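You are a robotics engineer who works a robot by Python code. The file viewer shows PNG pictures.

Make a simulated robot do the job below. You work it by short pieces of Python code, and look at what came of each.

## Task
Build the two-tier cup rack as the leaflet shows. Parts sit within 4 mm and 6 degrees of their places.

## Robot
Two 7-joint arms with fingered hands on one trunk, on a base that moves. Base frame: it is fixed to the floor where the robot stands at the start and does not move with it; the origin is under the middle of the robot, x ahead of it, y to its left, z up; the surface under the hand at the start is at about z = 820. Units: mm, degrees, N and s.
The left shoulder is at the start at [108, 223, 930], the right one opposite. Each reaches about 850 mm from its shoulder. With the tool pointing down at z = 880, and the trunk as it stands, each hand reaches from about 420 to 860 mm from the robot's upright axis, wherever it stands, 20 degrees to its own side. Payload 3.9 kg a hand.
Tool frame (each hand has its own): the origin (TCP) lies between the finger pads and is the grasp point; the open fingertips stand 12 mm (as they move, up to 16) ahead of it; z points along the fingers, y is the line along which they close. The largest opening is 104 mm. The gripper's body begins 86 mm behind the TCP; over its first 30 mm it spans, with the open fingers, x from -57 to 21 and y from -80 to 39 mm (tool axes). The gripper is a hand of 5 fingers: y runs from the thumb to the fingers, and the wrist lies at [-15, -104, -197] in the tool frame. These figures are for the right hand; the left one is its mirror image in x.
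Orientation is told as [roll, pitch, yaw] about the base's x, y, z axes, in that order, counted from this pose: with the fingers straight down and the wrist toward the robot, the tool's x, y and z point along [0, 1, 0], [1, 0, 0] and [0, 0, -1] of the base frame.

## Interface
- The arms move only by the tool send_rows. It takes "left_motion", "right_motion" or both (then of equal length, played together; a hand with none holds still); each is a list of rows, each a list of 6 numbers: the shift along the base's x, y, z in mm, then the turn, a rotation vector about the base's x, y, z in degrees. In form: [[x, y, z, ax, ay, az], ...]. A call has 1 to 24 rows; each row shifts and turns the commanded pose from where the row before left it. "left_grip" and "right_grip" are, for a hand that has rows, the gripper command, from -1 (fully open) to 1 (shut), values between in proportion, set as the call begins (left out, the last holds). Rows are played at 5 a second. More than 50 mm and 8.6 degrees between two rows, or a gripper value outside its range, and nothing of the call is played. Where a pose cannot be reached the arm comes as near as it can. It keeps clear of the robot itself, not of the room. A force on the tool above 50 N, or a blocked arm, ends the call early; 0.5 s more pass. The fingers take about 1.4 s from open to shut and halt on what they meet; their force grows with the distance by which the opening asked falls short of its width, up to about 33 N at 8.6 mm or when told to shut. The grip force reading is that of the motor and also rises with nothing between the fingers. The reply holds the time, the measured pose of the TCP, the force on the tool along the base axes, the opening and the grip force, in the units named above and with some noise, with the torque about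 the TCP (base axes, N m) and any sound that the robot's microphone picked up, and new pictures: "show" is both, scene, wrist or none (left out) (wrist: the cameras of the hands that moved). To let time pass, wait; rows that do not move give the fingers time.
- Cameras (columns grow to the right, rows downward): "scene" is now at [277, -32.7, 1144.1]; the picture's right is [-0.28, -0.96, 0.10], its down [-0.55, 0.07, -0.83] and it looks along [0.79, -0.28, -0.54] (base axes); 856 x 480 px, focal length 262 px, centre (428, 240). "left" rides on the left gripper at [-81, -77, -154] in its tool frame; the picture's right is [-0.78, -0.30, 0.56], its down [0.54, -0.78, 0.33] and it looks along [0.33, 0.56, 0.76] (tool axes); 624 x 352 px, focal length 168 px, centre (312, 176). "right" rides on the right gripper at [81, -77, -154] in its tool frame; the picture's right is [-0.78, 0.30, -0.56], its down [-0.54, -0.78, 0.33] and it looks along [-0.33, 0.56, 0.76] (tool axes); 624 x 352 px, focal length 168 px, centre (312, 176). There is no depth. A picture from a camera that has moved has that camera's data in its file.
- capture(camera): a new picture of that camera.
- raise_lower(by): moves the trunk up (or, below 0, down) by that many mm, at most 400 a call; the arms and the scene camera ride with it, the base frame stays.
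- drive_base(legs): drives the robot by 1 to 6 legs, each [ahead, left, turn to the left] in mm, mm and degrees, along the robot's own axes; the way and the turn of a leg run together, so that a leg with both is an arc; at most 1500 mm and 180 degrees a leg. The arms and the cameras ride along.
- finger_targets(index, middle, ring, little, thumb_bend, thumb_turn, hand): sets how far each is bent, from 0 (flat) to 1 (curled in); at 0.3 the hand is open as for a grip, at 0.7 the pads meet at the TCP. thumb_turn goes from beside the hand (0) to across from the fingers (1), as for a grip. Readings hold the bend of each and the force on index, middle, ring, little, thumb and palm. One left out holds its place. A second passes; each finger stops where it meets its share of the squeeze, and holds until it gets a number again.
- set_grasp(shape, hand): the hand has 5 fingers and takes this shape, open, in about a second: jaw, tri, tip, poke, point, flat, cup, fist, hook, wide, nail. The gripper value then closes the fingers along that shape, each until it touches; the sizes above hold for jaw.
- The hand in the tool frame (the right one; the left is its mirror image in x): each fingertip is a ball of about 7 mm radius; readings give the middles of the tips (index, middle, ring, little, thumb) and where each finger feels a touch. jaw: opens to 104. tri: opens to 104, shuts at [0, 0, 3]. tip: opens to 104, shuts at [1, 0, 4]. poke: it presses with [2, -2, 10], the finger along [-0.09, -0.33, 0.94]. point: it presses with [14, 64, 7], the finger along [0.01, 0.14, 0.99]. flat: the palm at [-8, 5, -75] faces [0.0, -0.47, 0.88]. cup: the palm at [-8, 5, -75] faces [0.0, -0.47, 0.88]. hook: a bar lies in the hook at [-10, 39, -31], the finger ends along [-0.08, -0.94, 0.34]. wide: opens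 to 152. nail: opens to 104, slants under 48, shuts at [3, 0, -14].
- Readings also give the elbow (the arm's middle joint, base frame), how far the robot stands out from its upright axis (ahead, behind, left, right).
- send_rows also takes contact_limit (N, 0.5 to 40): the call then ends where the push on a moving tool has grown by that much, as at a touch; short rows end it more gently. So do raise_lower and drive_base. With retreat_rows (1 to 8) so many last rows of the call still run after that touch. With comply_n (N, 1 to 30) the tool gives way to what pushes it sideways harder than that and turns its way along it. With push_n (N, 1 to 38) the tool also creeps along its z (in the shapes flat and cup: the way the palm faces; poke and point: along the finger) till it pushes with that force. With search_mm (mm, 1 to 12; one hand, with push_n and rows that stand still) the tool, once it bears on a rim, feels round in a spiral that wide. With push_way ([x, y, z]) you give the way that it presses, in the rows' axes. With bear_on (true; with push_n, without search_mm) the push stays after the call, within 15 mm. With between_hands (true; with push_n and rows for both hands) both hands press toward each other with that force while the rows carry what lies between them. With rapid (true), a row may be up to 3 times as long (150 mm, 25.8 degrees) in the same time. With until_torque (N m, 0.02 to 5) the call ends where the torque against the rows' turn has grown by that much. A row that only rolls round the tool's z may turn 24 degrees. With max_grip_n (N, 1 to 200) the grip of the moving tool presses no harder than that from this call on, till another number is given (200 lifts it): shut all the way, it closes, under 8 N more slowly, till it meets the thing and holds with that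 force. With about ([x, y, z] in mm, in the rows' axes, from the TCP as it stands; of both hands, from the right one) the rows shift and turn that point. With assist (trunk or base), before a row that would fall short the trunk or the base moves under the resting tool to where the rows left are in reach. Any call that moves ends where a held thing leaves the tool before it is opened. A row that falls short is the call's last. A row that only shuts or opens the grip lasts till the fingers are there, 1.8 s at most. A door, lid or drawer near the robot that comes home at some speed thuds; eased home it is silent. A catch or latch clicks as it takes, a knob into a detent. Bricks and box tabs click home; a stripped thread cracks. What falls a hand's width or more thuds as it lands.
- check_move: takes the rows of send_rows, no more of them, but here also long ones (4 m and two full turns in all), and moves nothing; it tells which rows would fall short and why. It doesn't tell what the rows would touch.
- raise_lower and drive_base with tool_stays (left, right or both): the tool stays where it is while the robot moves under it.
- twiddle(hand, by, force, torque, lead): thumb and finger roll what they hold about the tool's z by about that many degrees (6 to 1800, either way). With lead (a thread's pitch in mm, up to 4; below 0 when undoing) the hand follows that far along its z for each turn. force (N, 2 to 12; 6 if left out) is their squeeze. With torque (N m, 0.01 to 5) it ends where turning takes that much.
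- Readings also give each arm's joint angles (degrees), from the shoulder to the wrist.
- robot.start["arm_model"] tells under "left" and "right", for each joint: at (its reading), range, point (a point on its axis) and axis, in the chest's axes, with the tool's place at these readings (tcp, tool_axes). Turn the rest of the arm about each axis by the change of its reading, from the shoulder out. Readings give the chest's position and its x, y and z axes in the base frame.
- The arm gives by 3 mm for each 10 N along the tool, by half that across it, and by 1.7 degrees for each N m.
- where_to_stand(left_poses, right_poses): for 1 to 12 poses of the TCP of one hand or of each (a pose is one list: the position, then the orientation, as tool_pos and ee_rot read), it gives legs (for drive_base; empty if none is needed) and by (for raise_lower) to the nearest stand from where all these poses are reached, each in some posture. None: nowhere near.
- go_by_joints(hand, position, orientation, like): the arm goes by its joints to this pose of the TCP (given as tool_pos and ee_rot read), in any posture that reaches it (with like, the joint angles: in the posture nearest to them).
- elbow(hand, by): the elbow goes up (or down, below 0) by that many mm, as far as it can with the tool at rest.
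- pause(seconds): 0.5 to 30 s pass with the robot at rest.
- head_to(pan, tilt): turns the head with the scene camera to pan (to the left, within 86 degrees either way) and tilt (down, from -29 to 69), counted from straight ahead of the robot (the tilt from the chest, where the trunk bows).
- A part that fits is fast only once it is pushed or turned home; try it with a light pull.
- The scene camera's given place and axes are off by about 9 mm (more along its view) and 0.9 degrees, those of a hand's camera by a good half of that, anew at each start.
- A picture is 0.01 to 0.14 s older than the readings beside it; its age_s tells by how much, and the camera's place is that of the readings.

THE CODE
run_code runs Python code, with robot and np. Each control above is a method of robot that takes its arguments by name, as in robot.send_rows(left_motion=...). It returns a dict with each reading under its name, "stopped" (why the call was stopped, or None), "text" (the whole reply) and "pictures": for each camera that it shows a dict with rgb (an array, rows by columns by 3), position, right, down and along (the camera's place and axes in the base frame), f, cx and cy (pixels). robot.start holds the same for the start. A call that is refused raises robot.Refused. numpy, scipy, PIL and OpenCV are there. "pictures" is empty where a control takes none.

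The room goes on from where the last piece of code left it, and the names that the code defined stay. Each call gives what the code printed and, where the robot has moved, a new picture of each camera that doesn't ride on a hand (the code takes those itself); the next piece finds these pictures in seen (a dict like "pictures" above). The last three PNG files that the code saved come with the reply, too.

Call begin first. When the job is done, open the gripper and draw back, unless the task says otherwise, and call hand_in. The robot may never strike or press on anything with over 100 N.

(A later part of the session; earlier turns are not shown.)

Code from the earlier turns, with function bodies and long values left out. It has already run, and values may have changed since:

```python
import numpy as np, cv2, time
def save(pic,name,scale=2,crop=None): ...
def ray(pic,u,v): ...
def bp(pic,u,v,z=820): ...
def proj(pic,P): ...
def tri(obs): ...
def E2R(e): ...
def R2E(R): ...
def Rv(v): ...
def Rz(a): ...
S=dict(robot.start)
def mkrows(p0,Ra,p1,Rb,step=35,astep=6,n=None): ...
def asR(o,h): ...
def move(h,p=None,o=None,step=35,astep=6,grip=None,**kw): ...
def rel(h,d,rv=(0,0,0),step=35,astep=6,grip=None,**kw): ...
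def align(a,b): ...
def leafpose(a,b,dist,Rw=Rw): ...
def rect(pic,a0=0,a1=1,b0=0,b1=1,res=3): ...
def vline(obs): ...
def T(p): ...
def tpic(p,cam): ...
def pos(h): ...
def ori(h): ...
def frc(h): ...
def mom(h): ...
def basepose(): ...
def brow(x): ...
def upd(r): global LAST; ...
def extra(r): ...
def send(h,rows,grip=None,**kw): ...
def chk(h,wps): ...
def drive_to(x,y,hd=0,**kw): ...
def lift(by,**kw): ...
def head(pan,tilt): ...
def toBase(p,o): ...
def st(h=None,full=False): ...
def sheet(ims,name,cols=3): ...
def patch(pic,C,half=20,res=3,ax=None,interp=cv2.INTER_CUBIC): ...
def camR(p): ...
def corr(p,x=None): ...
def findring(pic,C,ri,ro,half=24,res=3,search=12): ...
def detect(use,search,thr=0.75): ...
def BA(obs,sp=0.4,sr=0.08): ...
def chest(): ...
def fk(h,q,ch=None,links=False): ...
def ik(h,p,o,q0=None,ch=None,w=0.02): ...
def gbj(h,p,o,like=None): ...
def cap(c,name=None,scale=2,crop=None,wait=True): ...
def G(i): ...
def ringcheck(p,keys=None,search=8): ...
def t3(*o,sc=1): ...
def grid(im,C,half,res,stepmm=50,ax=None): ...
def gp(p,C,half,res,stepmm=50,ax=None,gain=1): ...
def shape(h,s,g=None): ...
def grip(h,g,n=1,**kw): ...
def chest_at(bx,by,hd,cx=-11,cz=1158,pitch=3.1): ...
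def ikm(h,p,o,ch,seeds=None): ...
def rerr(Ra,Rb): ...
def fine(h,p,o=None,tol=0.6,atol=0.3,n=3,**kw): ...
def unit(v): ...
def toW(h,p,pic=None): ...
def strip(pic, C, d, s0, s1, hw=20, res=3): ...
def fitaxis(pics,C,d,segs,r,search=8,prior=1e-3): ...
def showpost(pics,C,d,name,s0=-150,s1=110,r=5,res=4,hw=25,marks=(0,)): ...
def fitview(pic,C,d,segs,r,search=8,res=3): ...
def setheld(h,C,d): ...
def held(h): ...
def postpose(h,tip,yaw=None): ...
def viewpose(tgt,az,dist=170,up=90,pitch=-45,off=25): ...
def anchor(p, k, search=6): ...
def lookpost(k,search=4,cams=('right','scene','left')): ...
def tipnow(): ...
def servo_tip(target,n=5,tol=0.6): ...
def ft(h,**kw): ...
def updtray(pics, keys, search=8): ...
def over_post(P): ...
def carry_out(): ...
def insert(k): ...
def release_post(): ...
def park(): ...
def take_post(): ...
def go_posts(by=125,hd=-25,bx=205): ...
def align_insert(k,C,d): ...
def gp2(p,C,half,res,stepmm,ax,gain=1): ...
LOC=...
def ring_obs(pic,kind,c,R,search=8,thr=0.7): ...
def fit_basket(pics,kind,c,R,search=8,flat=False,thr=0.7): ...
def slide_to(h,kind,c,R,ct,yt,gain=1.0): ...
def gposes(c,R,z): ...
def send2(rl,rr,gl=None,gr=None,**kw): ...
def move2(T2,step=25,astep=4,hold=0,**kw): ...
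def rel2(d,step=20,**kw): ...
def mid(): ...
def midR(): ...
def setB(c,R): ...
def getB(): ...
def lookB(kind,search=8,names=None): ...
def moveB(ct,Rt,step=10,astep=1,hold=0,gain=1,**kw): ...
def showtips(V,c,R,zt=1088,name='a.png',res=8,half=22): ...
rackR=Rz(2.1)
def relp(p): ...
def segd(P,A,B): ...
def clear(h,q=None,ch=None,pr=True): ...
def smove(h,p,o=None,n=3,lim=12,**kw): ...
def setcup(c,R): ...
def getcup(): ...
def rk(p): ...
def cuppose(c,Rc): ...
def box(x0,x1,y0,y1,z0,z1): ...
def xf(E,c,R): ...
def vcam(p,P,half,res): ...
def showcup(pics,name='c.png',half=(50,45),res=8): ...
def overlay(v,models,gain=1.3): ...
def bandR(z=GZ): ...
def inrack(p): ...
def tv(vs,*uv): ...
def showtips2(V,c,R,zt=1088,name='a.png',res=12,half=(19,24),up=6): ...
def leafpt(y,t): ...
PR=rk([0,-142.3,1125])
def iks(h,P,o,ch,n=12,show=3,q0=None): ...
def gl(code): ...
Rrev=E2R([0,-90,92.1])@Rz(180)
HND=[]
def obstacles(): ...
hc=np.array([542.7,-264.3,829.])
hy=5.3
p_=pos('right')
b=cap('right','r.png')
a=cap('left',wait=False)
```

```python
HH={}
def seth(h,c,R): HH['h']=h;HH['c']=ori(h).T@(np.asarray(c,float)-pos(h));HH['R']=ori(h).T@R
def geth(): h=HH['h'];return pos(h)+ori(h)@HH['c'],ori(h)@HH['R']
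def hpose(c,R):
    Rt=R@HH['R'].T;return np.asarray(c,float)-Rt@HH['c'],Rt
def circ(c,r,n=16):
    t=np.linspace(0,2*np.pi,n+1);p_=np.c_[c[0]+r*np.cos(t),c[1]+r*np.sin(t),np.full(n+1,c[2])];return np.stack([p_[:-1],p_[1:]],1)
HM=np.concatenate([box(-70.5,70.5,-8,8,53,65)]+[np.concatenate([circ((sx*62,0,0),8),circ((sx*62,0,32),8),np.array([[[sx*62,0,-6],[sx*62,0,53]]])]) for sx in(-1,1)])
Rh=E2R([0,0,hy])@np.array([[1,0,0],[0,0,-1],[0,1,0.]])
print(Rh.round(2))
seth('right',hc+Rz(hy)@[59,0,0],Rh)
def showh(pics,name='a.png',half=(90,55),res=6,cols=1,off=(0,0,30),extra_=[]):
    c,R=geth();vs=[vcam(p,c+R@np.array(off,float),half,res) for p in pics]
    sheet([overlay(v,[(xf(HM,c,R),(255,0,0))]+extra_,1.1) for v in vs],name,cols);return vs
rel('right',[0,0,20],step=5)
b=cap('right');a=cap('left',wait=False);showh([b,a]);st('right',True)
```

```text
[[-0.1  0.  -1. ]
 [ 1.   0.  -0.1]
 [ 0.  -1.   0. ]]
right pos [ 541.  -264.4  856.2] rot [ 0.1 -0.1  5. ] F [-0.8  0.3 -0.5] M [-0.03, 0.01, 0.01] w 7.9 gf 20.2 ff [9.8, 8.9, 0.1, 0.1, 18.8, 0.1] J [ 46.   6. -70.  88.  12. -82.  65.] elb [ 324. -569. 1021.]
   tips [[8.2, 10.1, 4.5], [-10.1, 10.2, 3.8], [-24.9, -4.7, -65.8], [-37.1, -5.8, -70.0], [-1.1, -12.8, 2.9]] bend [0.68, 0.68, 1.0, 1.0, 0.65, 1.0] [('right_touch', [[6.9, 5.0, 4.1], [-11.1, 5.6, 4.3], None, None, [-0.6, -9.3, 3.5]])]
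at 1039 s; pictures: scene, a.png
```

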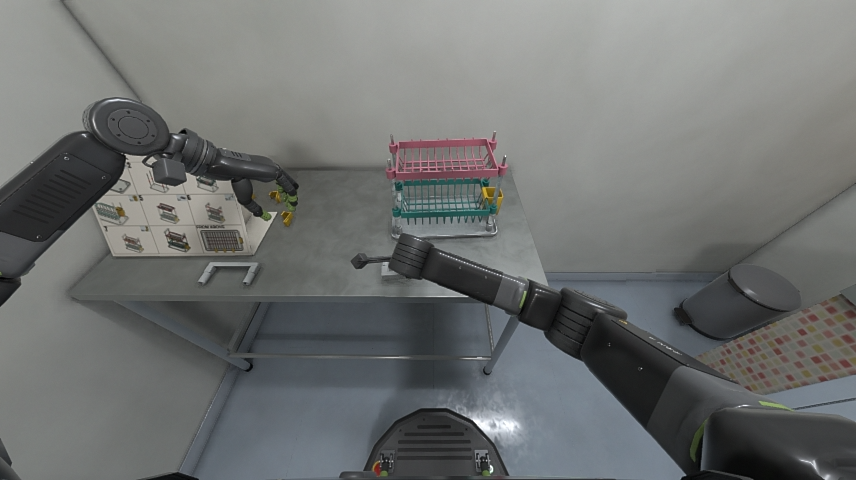

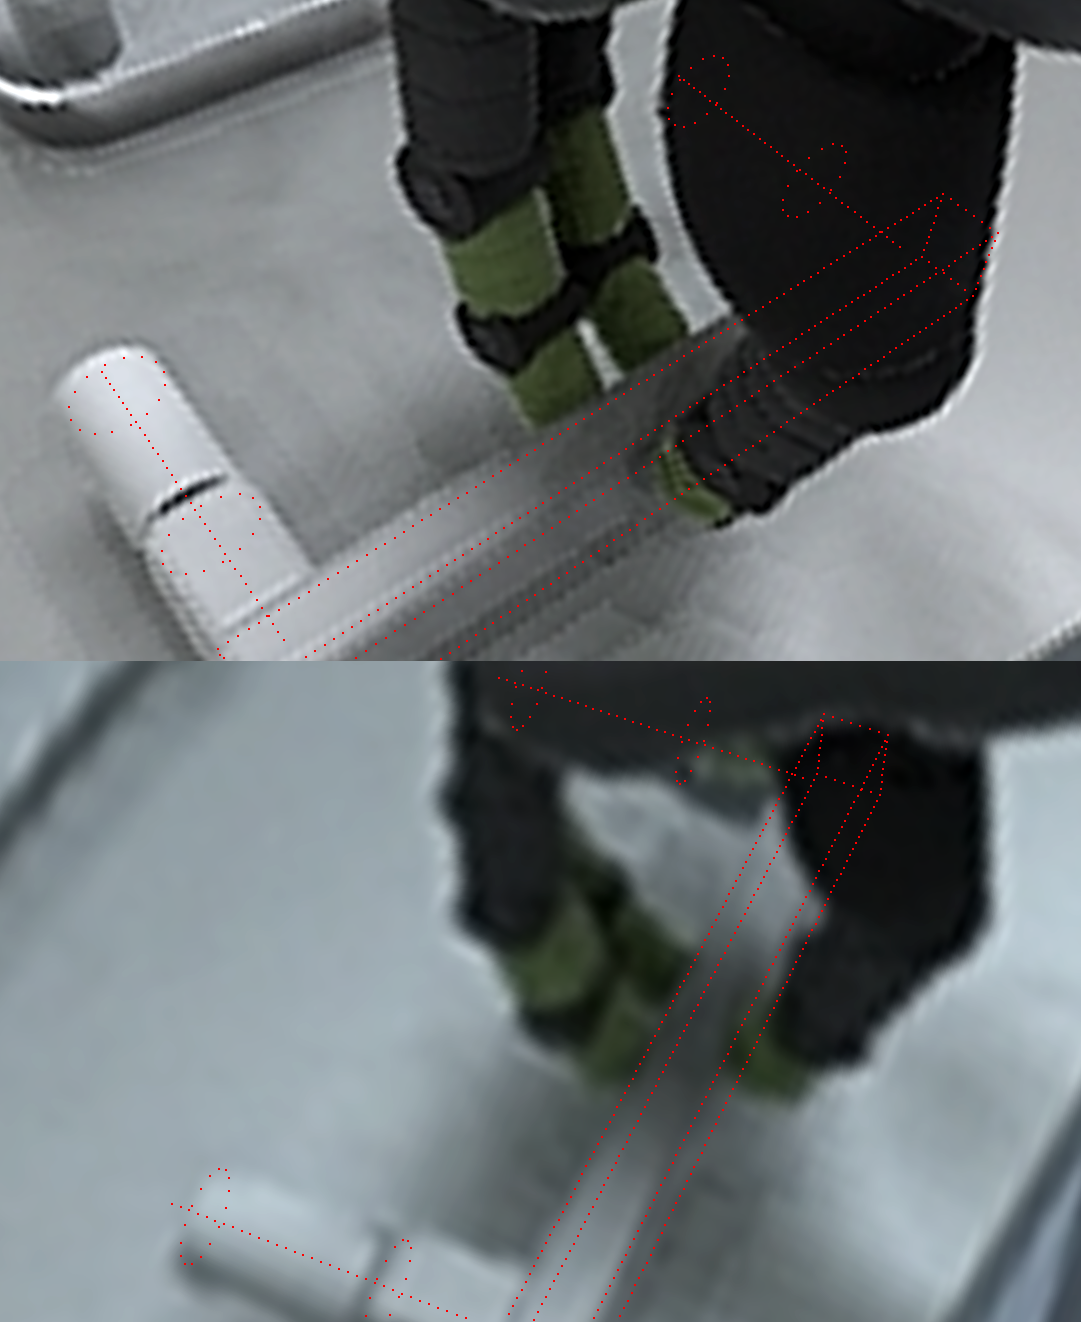

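```python
cT,RT=hpose(rk([0,-142.3,1057]),rackR);print(cT,RT.round(2))
Rm=Rv(rerr(ori('right'),RT)*0.5)@ori('right')
print(np.linalg.norm(rerr(ori('right'),RT)))
chk('right',[([540,-330,980],ori('right')),([560,-420,1080],Rm),([600,-470,1180],RT)])
q=np.array(S['right_joint angles'])
for p_,o_ in [([540,-330,980],ori('right')),([560,-420,1080],Rm),([600,-470,1180],RT)]:
    q,e=ik('right',np.array(p_,float),o_,q);print(q.round(0),round(e,1));clear('right',q)
```

```text
[ 785.4 -511.2 1114.9] [[ 1. -0. -0.]
 [ 0. -0.  1.]
 [-0. -1. -0.]]
121.80852515656979
every row is in reach
[ 54.  16. -60. 106.  24. -97.  60.] 0.0
right clear [('posts', 'hand', 176), ('bands', 'hand', 128), ('leaf', 'cam', 523), ('wallL', 'cam', 888), ('wallB', 'hand', 514)]
[  56.   20.  -26.   90.   59. -113.   82.] 0.0
right clear [('posts', 'hand', 114), ('bands', 'hand', 112), ('leaf', 'cam', 661), ('wallL', 'cam', 1073), ('wallB', 'cam', 446)]
[  58.   22.   -8.   74.   85. -113.  124.] 0.0
right clear [('posts', 'hand', 136), ('bands', 'hand', 149), ('leaf', 'hand', 758), ('wallL', 'upper', 1146), ('wallB', 'cam', 373)]
at 1039 s; pictures: scene
```

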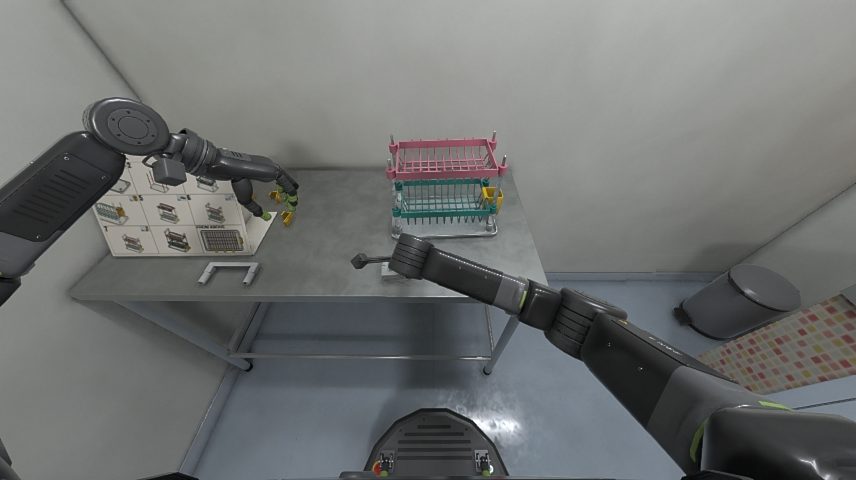

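```python
ok=smove('right',[540,-330,980],None,2,lim=40) and smove('right',[560,-420,1080],Rm,3,lim=40,astep=4) and smove('right',[600,-470,1180],RT,3,lim=40,astep=4)
st('right',True);print(geth(),rerr(ori('right'),RT))
head(-10,30)
b=cap('right','r.png');s=cap('scene',wait=False);showh([b,s],half=(100,70),res=5)
```

```text
ok [ 541.3 -329.6  979.9] ('bands', 'hand', 130)
ok [ 559.9 -417.8 1079. ] ('bands', 'hand', 115)
ok [ 602.1 -468.7 1178.9] ('posts', 'hand', 137)
right pos [ 602.1 -468.7 1178.9] rot [ -9.9  89.6 -97.9] F [ 0.2  0.5 -0.6] M [-0.03, -0.03, 0.03] w 7.9 gf 19.9 ff [10.1, 8.9, 0.0, 0.0, 18.5, 0.0] J [  62.   33.  -26.   75.  100. -100.  124.] elb [ 339. -722. 1130.]
   tips [[8.2, 10.1, 4.5], [-10.1, 10.2, 3.8], [-24.9, -4.7, -65.8], [-37.1, -5.8, -70.0], [-1.1, -12.8, 2.9]] bend [0.68, 0.68, 1.0, 1.0, 0.65, 1.0] [('right_touch', [[8.4, 5.6, 3.8], [-9.7, 6.0, 4.1], None, None, [-0.8, -8.3, 2.7]])]
(array([ 601.3, -463.5, 1121. ]), array([[ 1., -0., -0.],
       [ 0.,  1.,  0.],
       [ 0., -0.,  1.]])) [ 0.2  0.2 -0. ]
at 1053 s; pictures: scene, r.png, a.png
```

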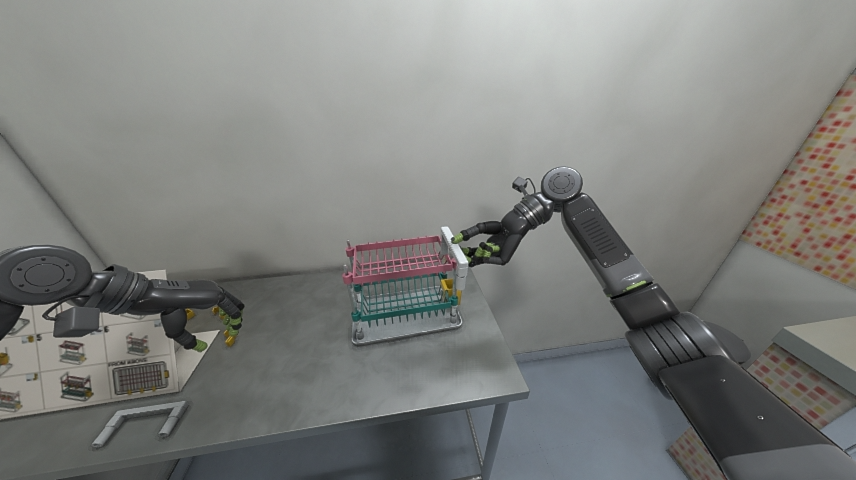

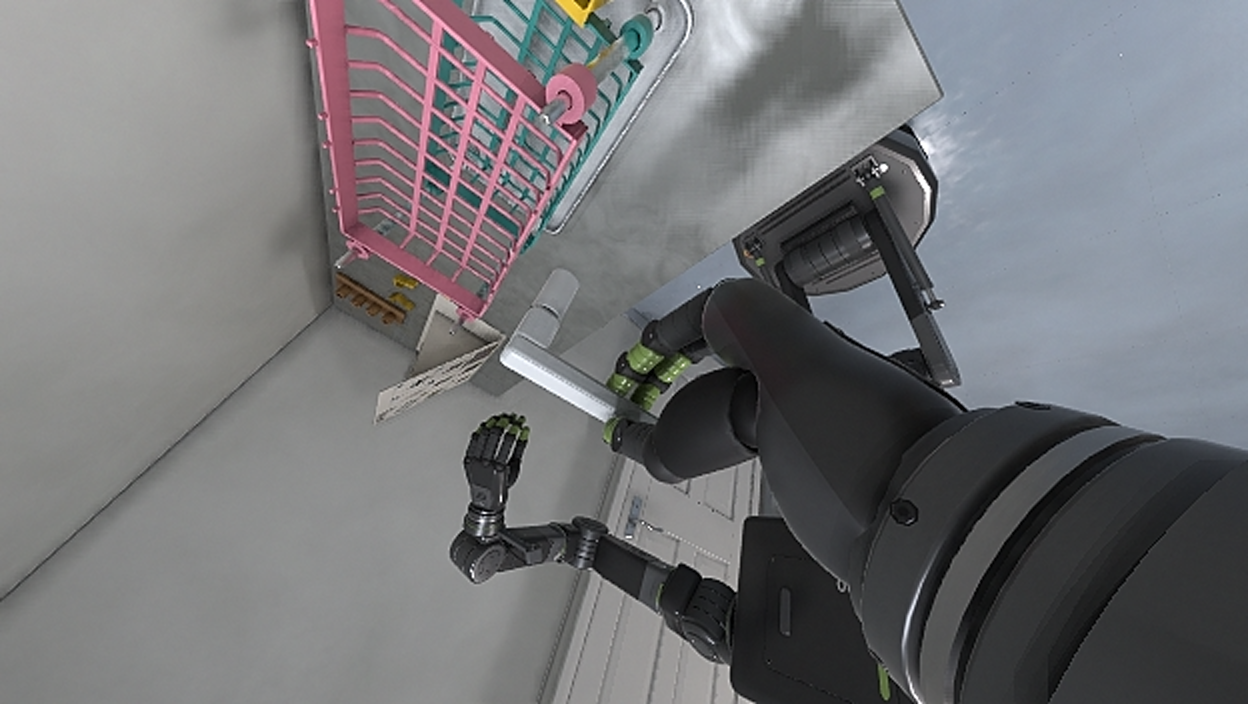

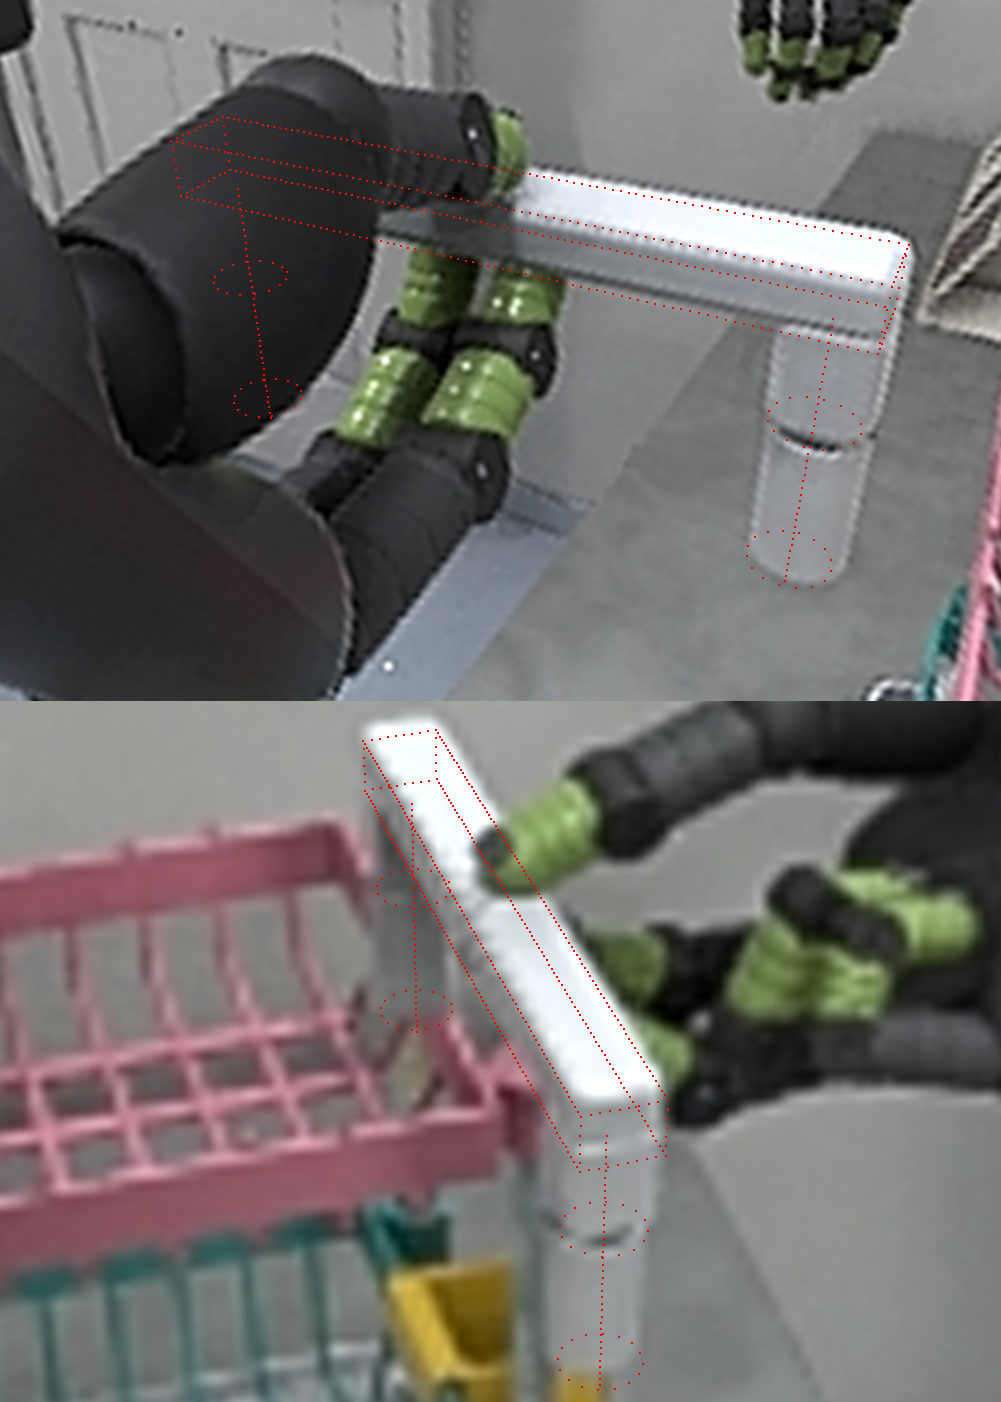

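```python
smove('left',[560,-90,1190],[0,-30,-10],3)
drive_to(70,-450,0);drive_to(194,-450,0);head(-5,33)
clear('left');clear('right')
smove('left',[745,-330,1150],[0,-45,-5],3)
ok=smove('right',*hpose(rk([0,-142.3,1112]),rackR),2)
st()
def postm(sy,zt=1087): return np.concatenate([np.concatenate([circ(rk([sx*62,sy*142.3,zt-3.5]),3.5,8),circ(rk([sx*62,sy*142.3,1057]),12,16),np.array([[rk([sx*62,sy*142.3,1057]),rk([sx*62,sy*142.3,zt])]])]) for sx in(-1,1)])
def showlegs(pics,sy,name='a.png',half=(20,34),res=9,zc=None,mark=True):
    c,R=geth();ims=[];vs={}
    for sx in(-1,1):
        for p in pics:
            P=rk([sx*62,sy*142.3,zc or (c[2]+1087)/2]);v=vcam(p,P,half,res);vs[p['cam'][0]+'FB'[sx>0]]=v
            im=np.clip(v['rgb'].astype(np.float32)*1.15,0,255).astype(np.uint8).copy()
            L=c+R@[sx*62*np.sign(R[0,0]),0,0]
            for X,col in [(rk([sx*62,sy*142.3,1087]),(255,0,0)),(rk([sx*62,sy*142.3,1067]),(255,0,0)),(L,(255,255,0)),(L+R@[0,0,20],(255,255,0))]:
                u=proj(v,X)-0.5
                if mark: cv2.circle(im,(int(u[0]),int(u[1])),2,col,-1)
            cv2.putText(im,p['cam'][0]+'FB'[sx>0]+' e1=%.2f,%.2f'%tuple(v['right'][:2]),(3,14),0,0.5,(0,0,255),1);ims.append(im)
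    sheet(ims,name,len(pics));return vs
a=cap('left','l.png');b=cap('right',wait=False);s=cap('scene',wait=False);vs=showlegs([a,b,s],-1);print(inrack(geth()[0]),rerr(geth()[1],rackR))
```

```text
ok [ 561.4  -90.1 1190.2] ('posts', 'hand', 274)
base [  73.8 -449.9    0.3]
base [ 193.2 -447.4    0.1]
left clear [('posts', 'hand', 158), ('bands', 'hand', 183), ('leaf', 'fore', 377), ('wallL', 'upper', 527), ('wallB', 'hand', 413)]
right clear [('posts', 'hand', 161), ('bands', 'hand', 188), ('leaf', 'hand', 854), ('wallL', 'upper', 1264), ('wallB', 'cam', 250)]
ok [ 745.3 -331.1 1152.1] ('posts', 'hand', 113)
ok [ 787.8 -512.3 1169.7] ('posts', 'hand', 104)
left pos [ 746.3 -330.4 1151.4] rot [ -0.3 -45.4  -4.6] F [-0.   0.1  0. ] M [0.01, -0.03, 0.01] w 30.5 gf 0.0 ff [0.0, 0.0, 0.0, 0.1, 0.0, 0.0] J [ 55.  38. -55. 123.  -2. -74.  63.] elb [ 434.  -38. 1100.]
right pos [ 787.8 -512.3 1169.7] rot [ -32.9   89.7 -120.8] F [-0.  -0.2  0.6] M [-0.01, -0.03, 0.01] w 7.5 gf 19.7 ff [9.9, 8.9, 0.0, 0.0, 18.5, 0.1] J [ 70.  20. -32.  57.  93. -96. 119.] elb [ 505. -770. 1157.]
[   2.5 -143.6 1111.9] [-0.   0.2  0.1]
at 1068 s; pictures: scene, l.png, a.png
```

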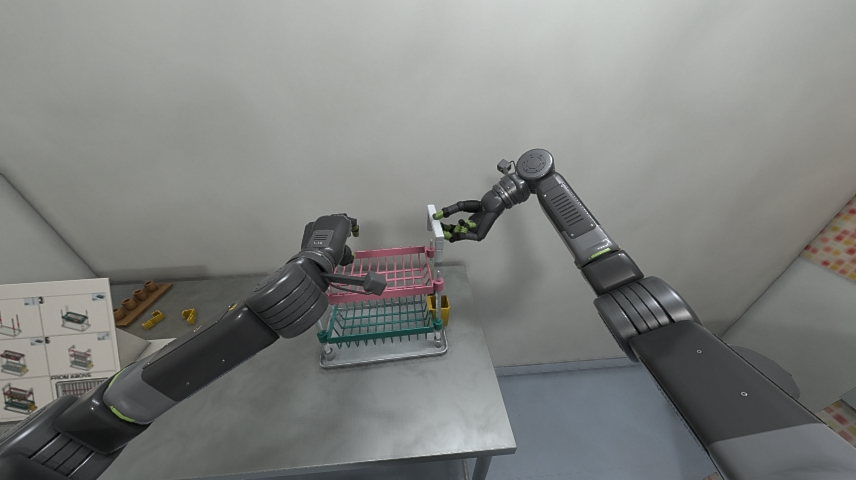

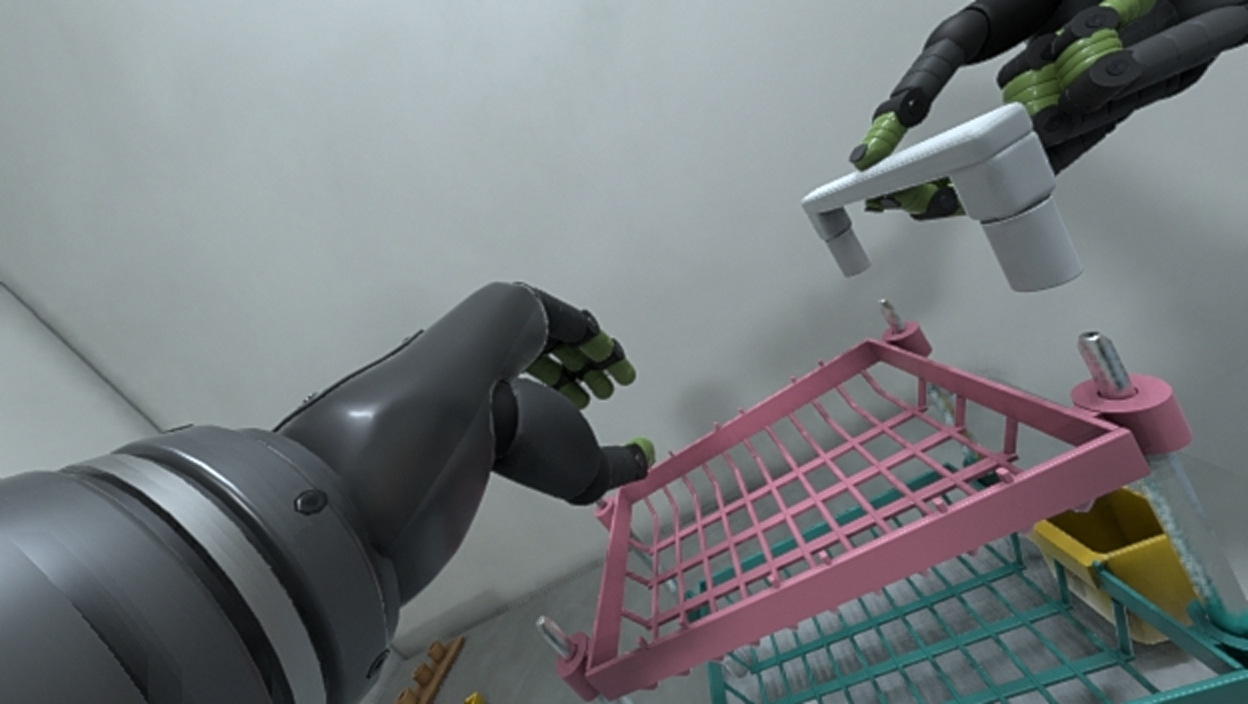

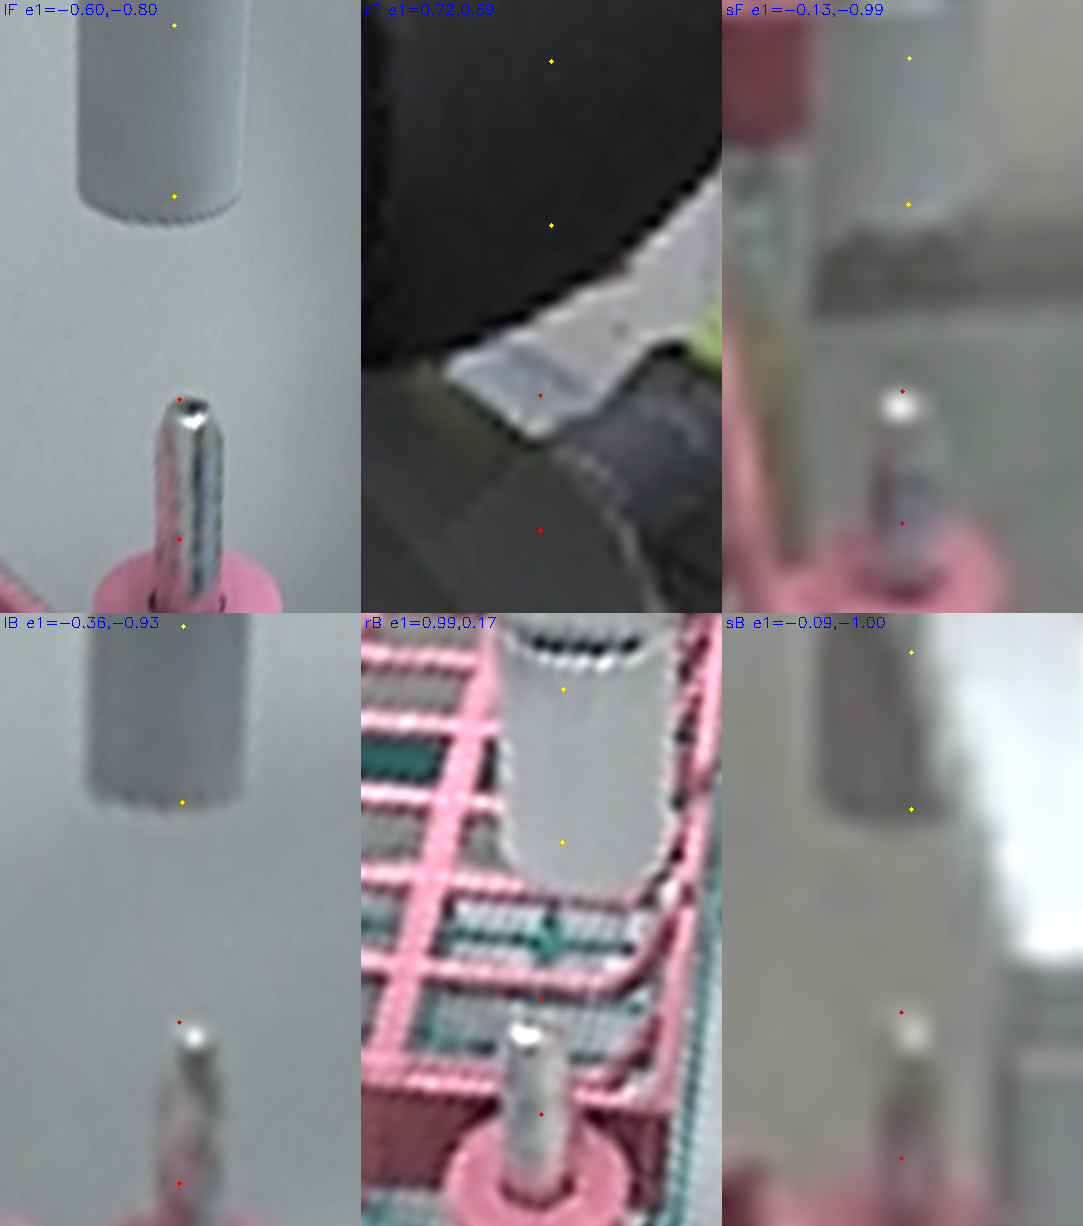

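```python
def legfix(vs,obs,res=9):
    A_=[];b_=[]
    for k,(leg,post,w) in obs.items():
        e1=vs[k]['right'][:2];sx=-1 if k[1]=='F' else 1
        A_.append(np.array([e1[0],e1[1],e1[1]*sx*62*np.pi/180])*w);b_.append((post-leg)/res*w)
    x=np.linalg.lstsq(np.array(A_),np.array(b_),rcond=None)[0];print('needed',x,'res',(np.array(A_)@x-b_).round(1));return x
def applyfix(x,sy):
    c,R=geth();ct=rk([0,sy*142.3,c[2]])
    yw=np.degrees(np.arctan2(R[1,0],R[0,0]));yt=2.1 if abs(yw)<90 else 182.1
    seth(HH['h'],ct-[x[0],x[1],0],Rz(((yt-x[2]-yw+180)%360)-180)@R)
x=legfix(vs,{'lF':(160,190,1),'lB':(165,191,1),'rB':(585,536,1),'sF':(905,902,.3),'sB':(896,910,.3)})
applyfix(x,-1)
fine('right',*hpose(rk([0,-142.3,1093]),rackR),n=3,contact_limit=3)
a=cap('left');b=cap('right',wait=False);s=cap('scene',wait=False);vs=showlegs([a,b,s],-1,half=(18,26),res=11);print(inrack(geth()[0]),rerr(geth()[1],rackR))
```

```text
needed [-5.4 -0.5 -0.5] res [-0.1 -0.  -0.1  0.3 -0. ]
[  -1.5 -139.9 1095. ] [-0.   0.1 -0.1]
at 1071 s; pictures: scene, a.png
```

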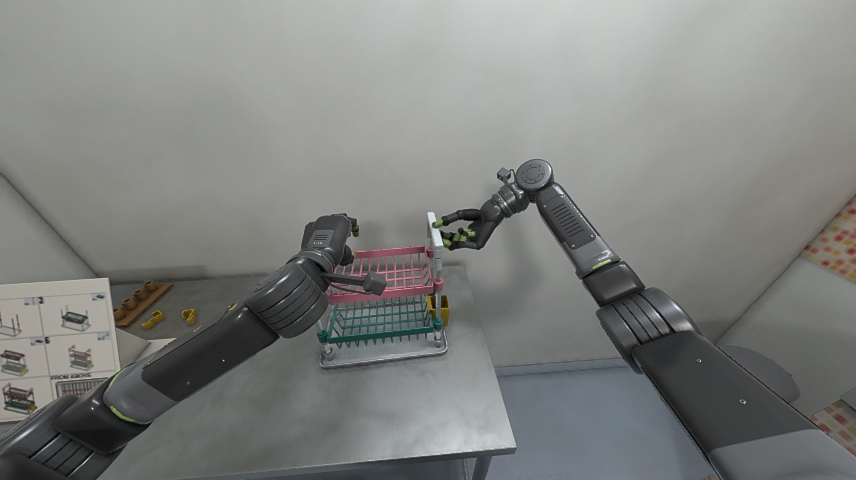

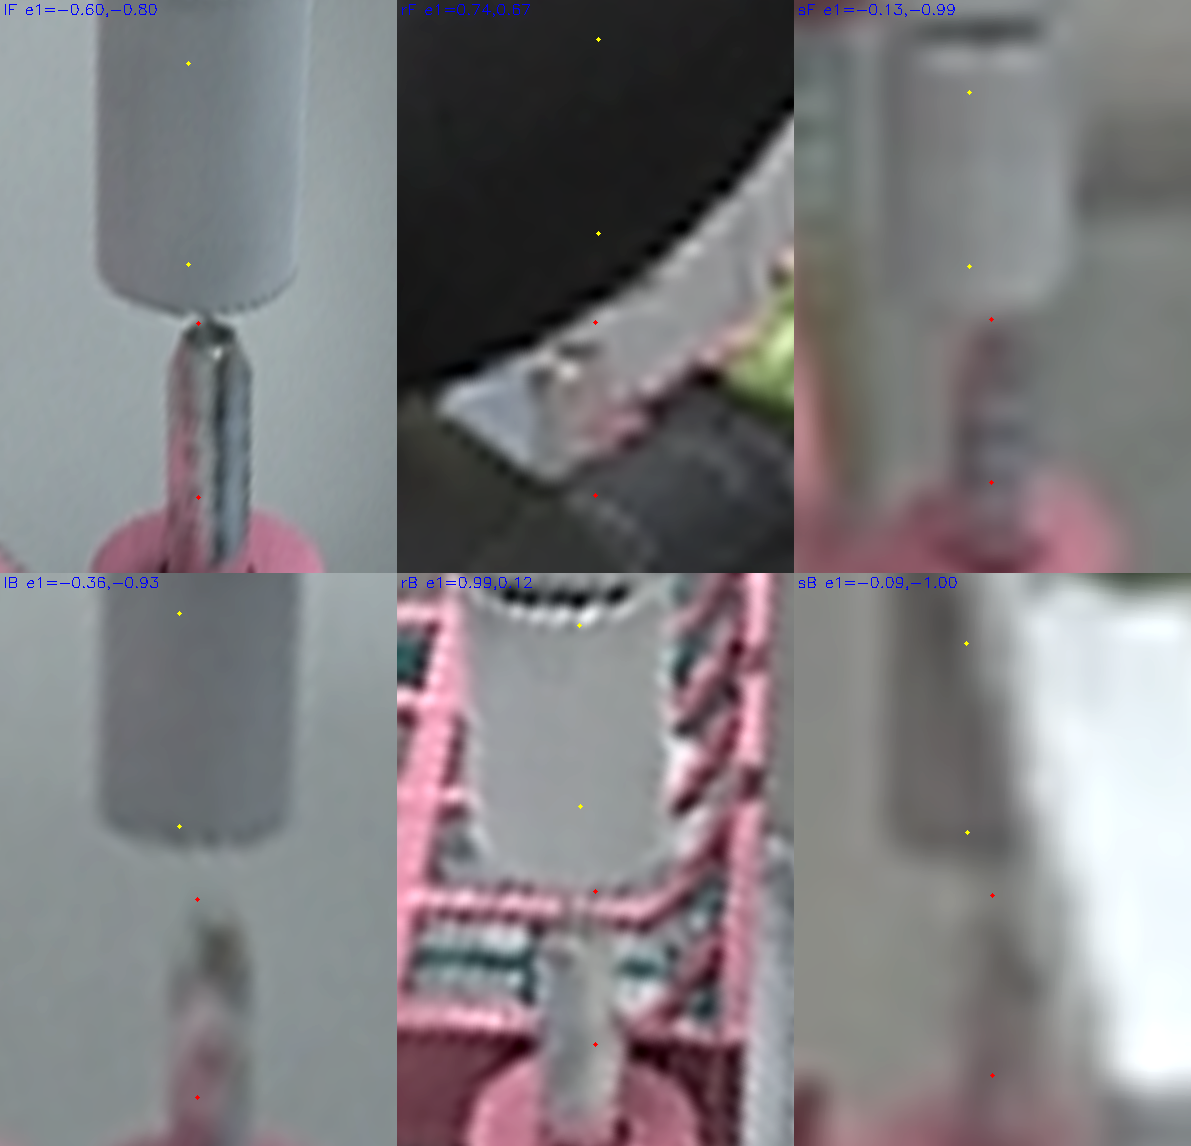

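```python
x=legfix(vs,{'lF':(197,209,1),'lB':(196,213,1),'rB':(572,577,1),'sF':(975,992,.3)},11);applyfix(x,-1)
print(inrack(geth()[0]))
def hstep(sy,z,gain=0.7,step=1.5,lim=3,Rt=None):
    h=HH['h'];p_,R_=hpose(rk([0,sy*142.3,z]),rackR if Rt is None else Rt);d=p_-pos(h);d[:2]*=gain
    r=rel(h,d,rerr(ori(h),R_)*gain,step=step,contact_limit=lim)
    print(inrack(geth()[0]),rerr(geth()[1],rackR if Rt is None else Rt),frc(h),np.round(mom(h),2));return r
hstep(-1,1092.5);hstep(-1,1090.5)
a=cap('left');b=cap('right',wait=False);s=cap('scene',wait=False);vs=showlegs([a,b,s],-1,half=(18,26),res=11);print(inrack(geth()[0]),rerr(geth()[1],rackR))
```

```text
needed [ 0.7 -1.9 -0. ] res [-0.  -0.  -0.   0.1]
[  -0.6 -140.4 1095. ]
[  -0.4 -143.4 1090.9] [0.1 0.  0.1] [ 0.5 -0.2 -0.4] [-0.  0.  0.]
[  -0.6 -141.9 1091.5] [0.  0.1 0.2] [ 0.1 -0.1 -0.6] [ 0. -0. -0.]
[  -0.7 -142.1 1091.3] [ 0.1 -0.1  0.1]
at 1074 s; pictures: scene, a.png
```

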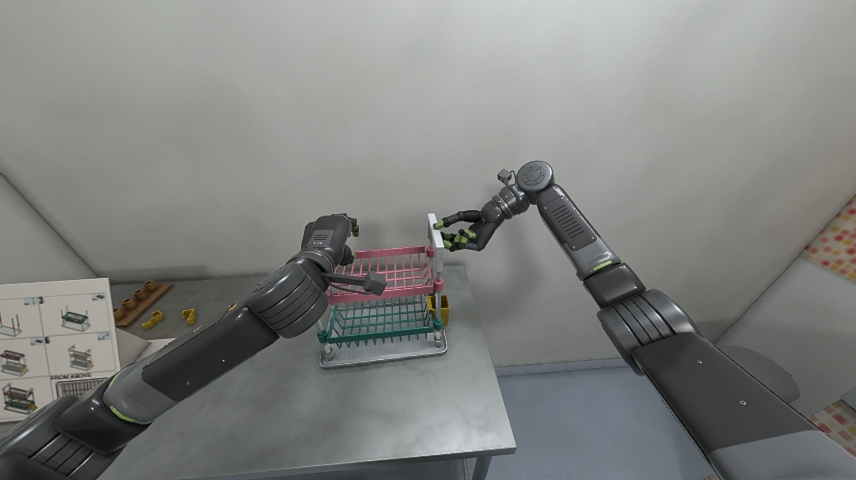

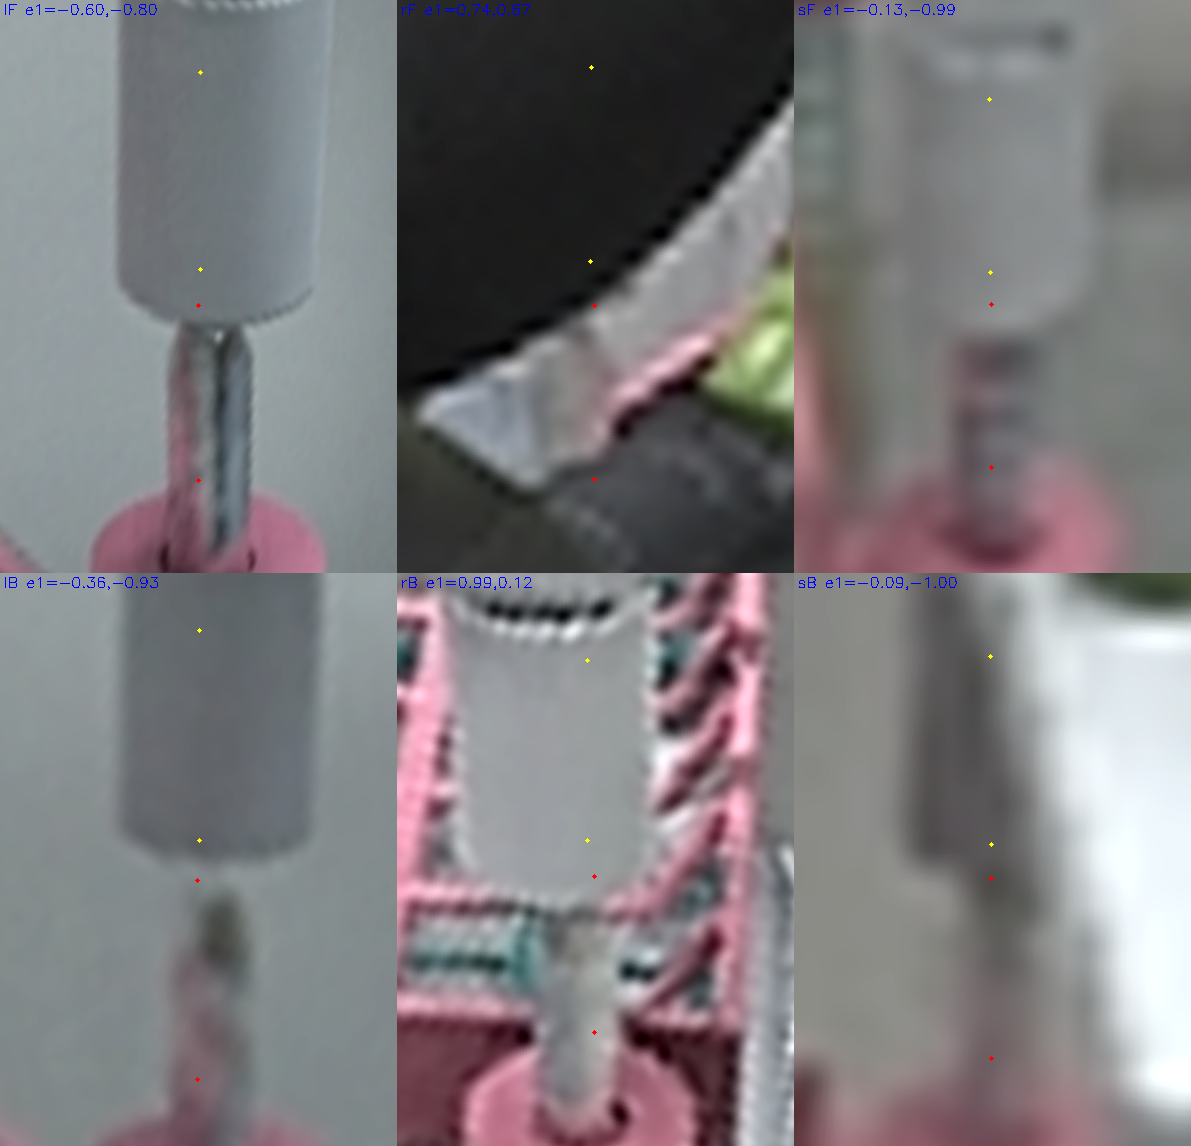

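```python
x=legfix(vs,{'lF':(216,210,1),'lB':(216,213,1),'rB':(553,575,1),'sF':(995,992,.3)},11);applyfix(x*[0.8,0.8,0.5],-1)
for z_ in [1089.5,1086,1082,1076]:
    r=hstep(-1,z_,gain=0.6,lim=2.5)
    if r['stopped']: break
a=cap('left');b=cap('right',wait=False);s=cap('scene',wait=False);vs=showlegs([a,b,s],-1,half=(18,30),res=10,zc=1078);print(inrack(geth()[0]),rerr(geth()[1],rackR));st('right')
```

```text
needed [ 2.  -0.6  0.1] res [-0.1 -0.  -0.   0.2]
[  -0.1 -141.2 1089.6] [ 0.1 -0.  -0. ] [-0.   0.7 -0.7] [ 0. -0.  0.]
[  -0.8 -142.1 1085.5] [0.1 0.  0.1] [ 1.  -0.5 -0.6] [0. 0. 0.]
[   0.4 -143.5 1082.3] [0.1 0.  0.1] [-0.4 -0.7  0.1] [-0.  0. -0.]
[  -1.1 -143.2 1076. ] [-0.2 -0.3 -0.2] [ 0.  -0.1 -0.2] [ 0. -0.  0.]
[  -1.7 -142.9 1075.5] [-0.2 -0.3 -0.1]
right pos [ 781.1 -513.6 1133.3] rot [-94.   89.4 177.6] F [-0.4 -0.4  0.3] M [0.01, -0.02, -0.02] w 7.5 gf 20.2 ff [9.7, 8.9, 0.0, 0.0, 18.5, 0.0] J [ 66.  21. -32.  60.  92. -94. 118.] elb [ 496. -777. 1133.]
at 1078 s; pictures: scene, a.png
```

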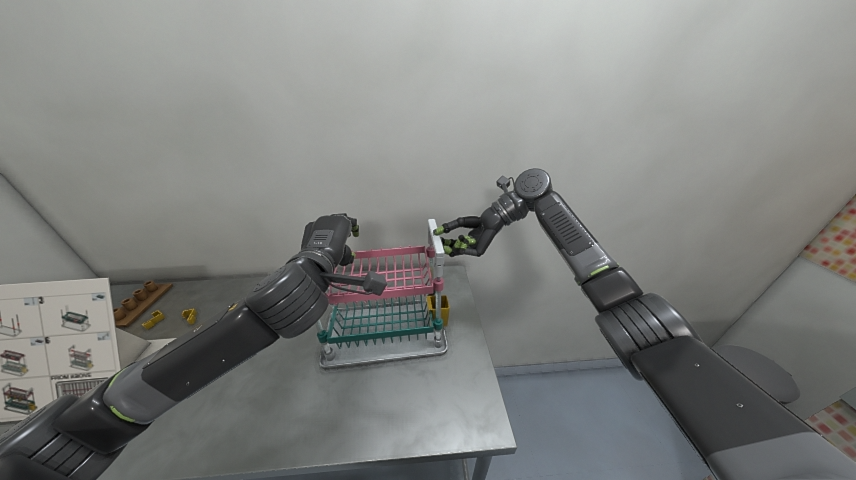

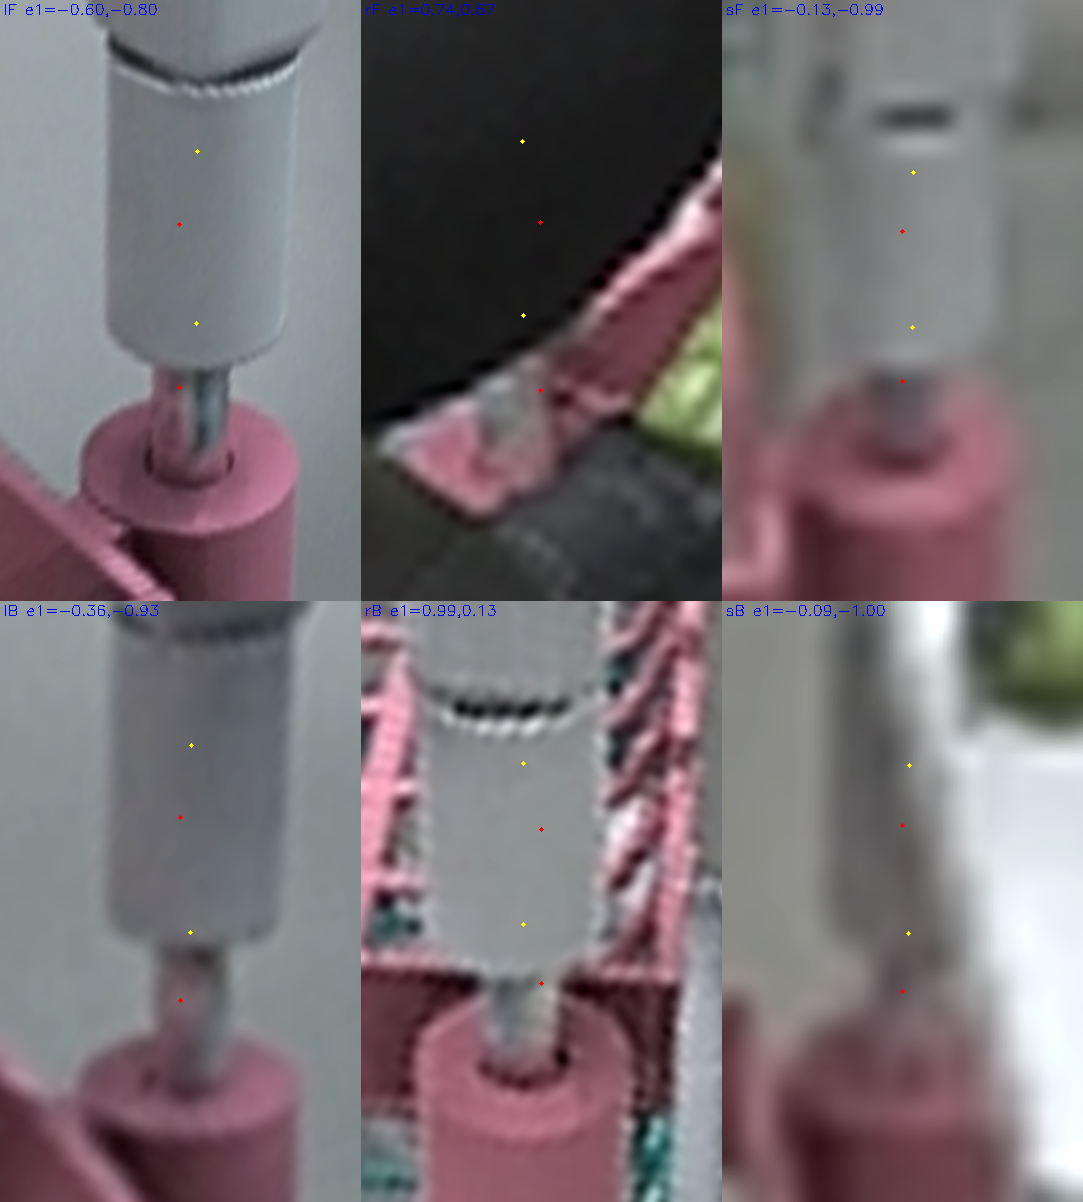

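```python
for z_ in [1068,1061,1052]:
    r=hstep(-1,z_,gain=0.6,lim=4)
    if r['stopped']: break
a=cap('left');b=cap('right',wait=False);s=cap('scene',wait=False);vs=showlegs([a,b,s],-1,half=(18,30),res=10,zc=1068,mark=False);print(inrack(geth()[0]),rerr(geth()[1],rackR));st('right',True)
```

```text
[   2.1 -142.5 1068.5] [-0.2  0.2 -0.1] [-0.6  0.3 -0.1] [0.1 0.1 0. ]
[   0.4 -141.1 1061.3] [-0.2  0.1 -0.2] [-0.3 -0.6  0.1] [-0. -0.  0.]
  >> stopped in row 7 (right hand): the force on the tool changed by as much as was asked; the commanded pose now lies on the row's line, as far along as the tool got
STOP stopped in row 7 (right hand): the force on the tool changed by as much as was asked; the commanded pose now lies on the row's line, as far along as the tool got
[   0.6 -142.2 1054.8] [-0.2 -0.  -0.2] [0.5 1.1 0.9] [ 0. -0.  0.]
[   0.7 -142.4 1054.8] [-0.2  0.1 -0.1]
right pos [ 783.2 -513.  1112.6] rot [-93.7  89.8 177.9] F [-0.3  0.3  0.6] M [0.03, -0.01, 0.02] w 7.7 gf 19.5 ff [9.1, 8.7, 0.0, 0.1, 19.2, 0.0] J [ 64.  21. -32.  59.  92. -93. 115.] elb [ 491. -774. 1124.]
   tips [[8.5, 8.9, 4.2], [-9.3, 9.1, 3.7], [-24.9, -4.7, -65.8], [-37.1, -5.8, -70.0], [-0.8, -13.7, 2.8]] bend [0.69, 0.69, 1.0, 1.0, 0.65, 1.0] [('right_touch', [[8.1, 4.5, 4.0], [-9.3, 4.9, 3.5], None, None, [-1.1, -9.1, 2.7]])]
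at 1084 s; pictures: scene, a.png
```

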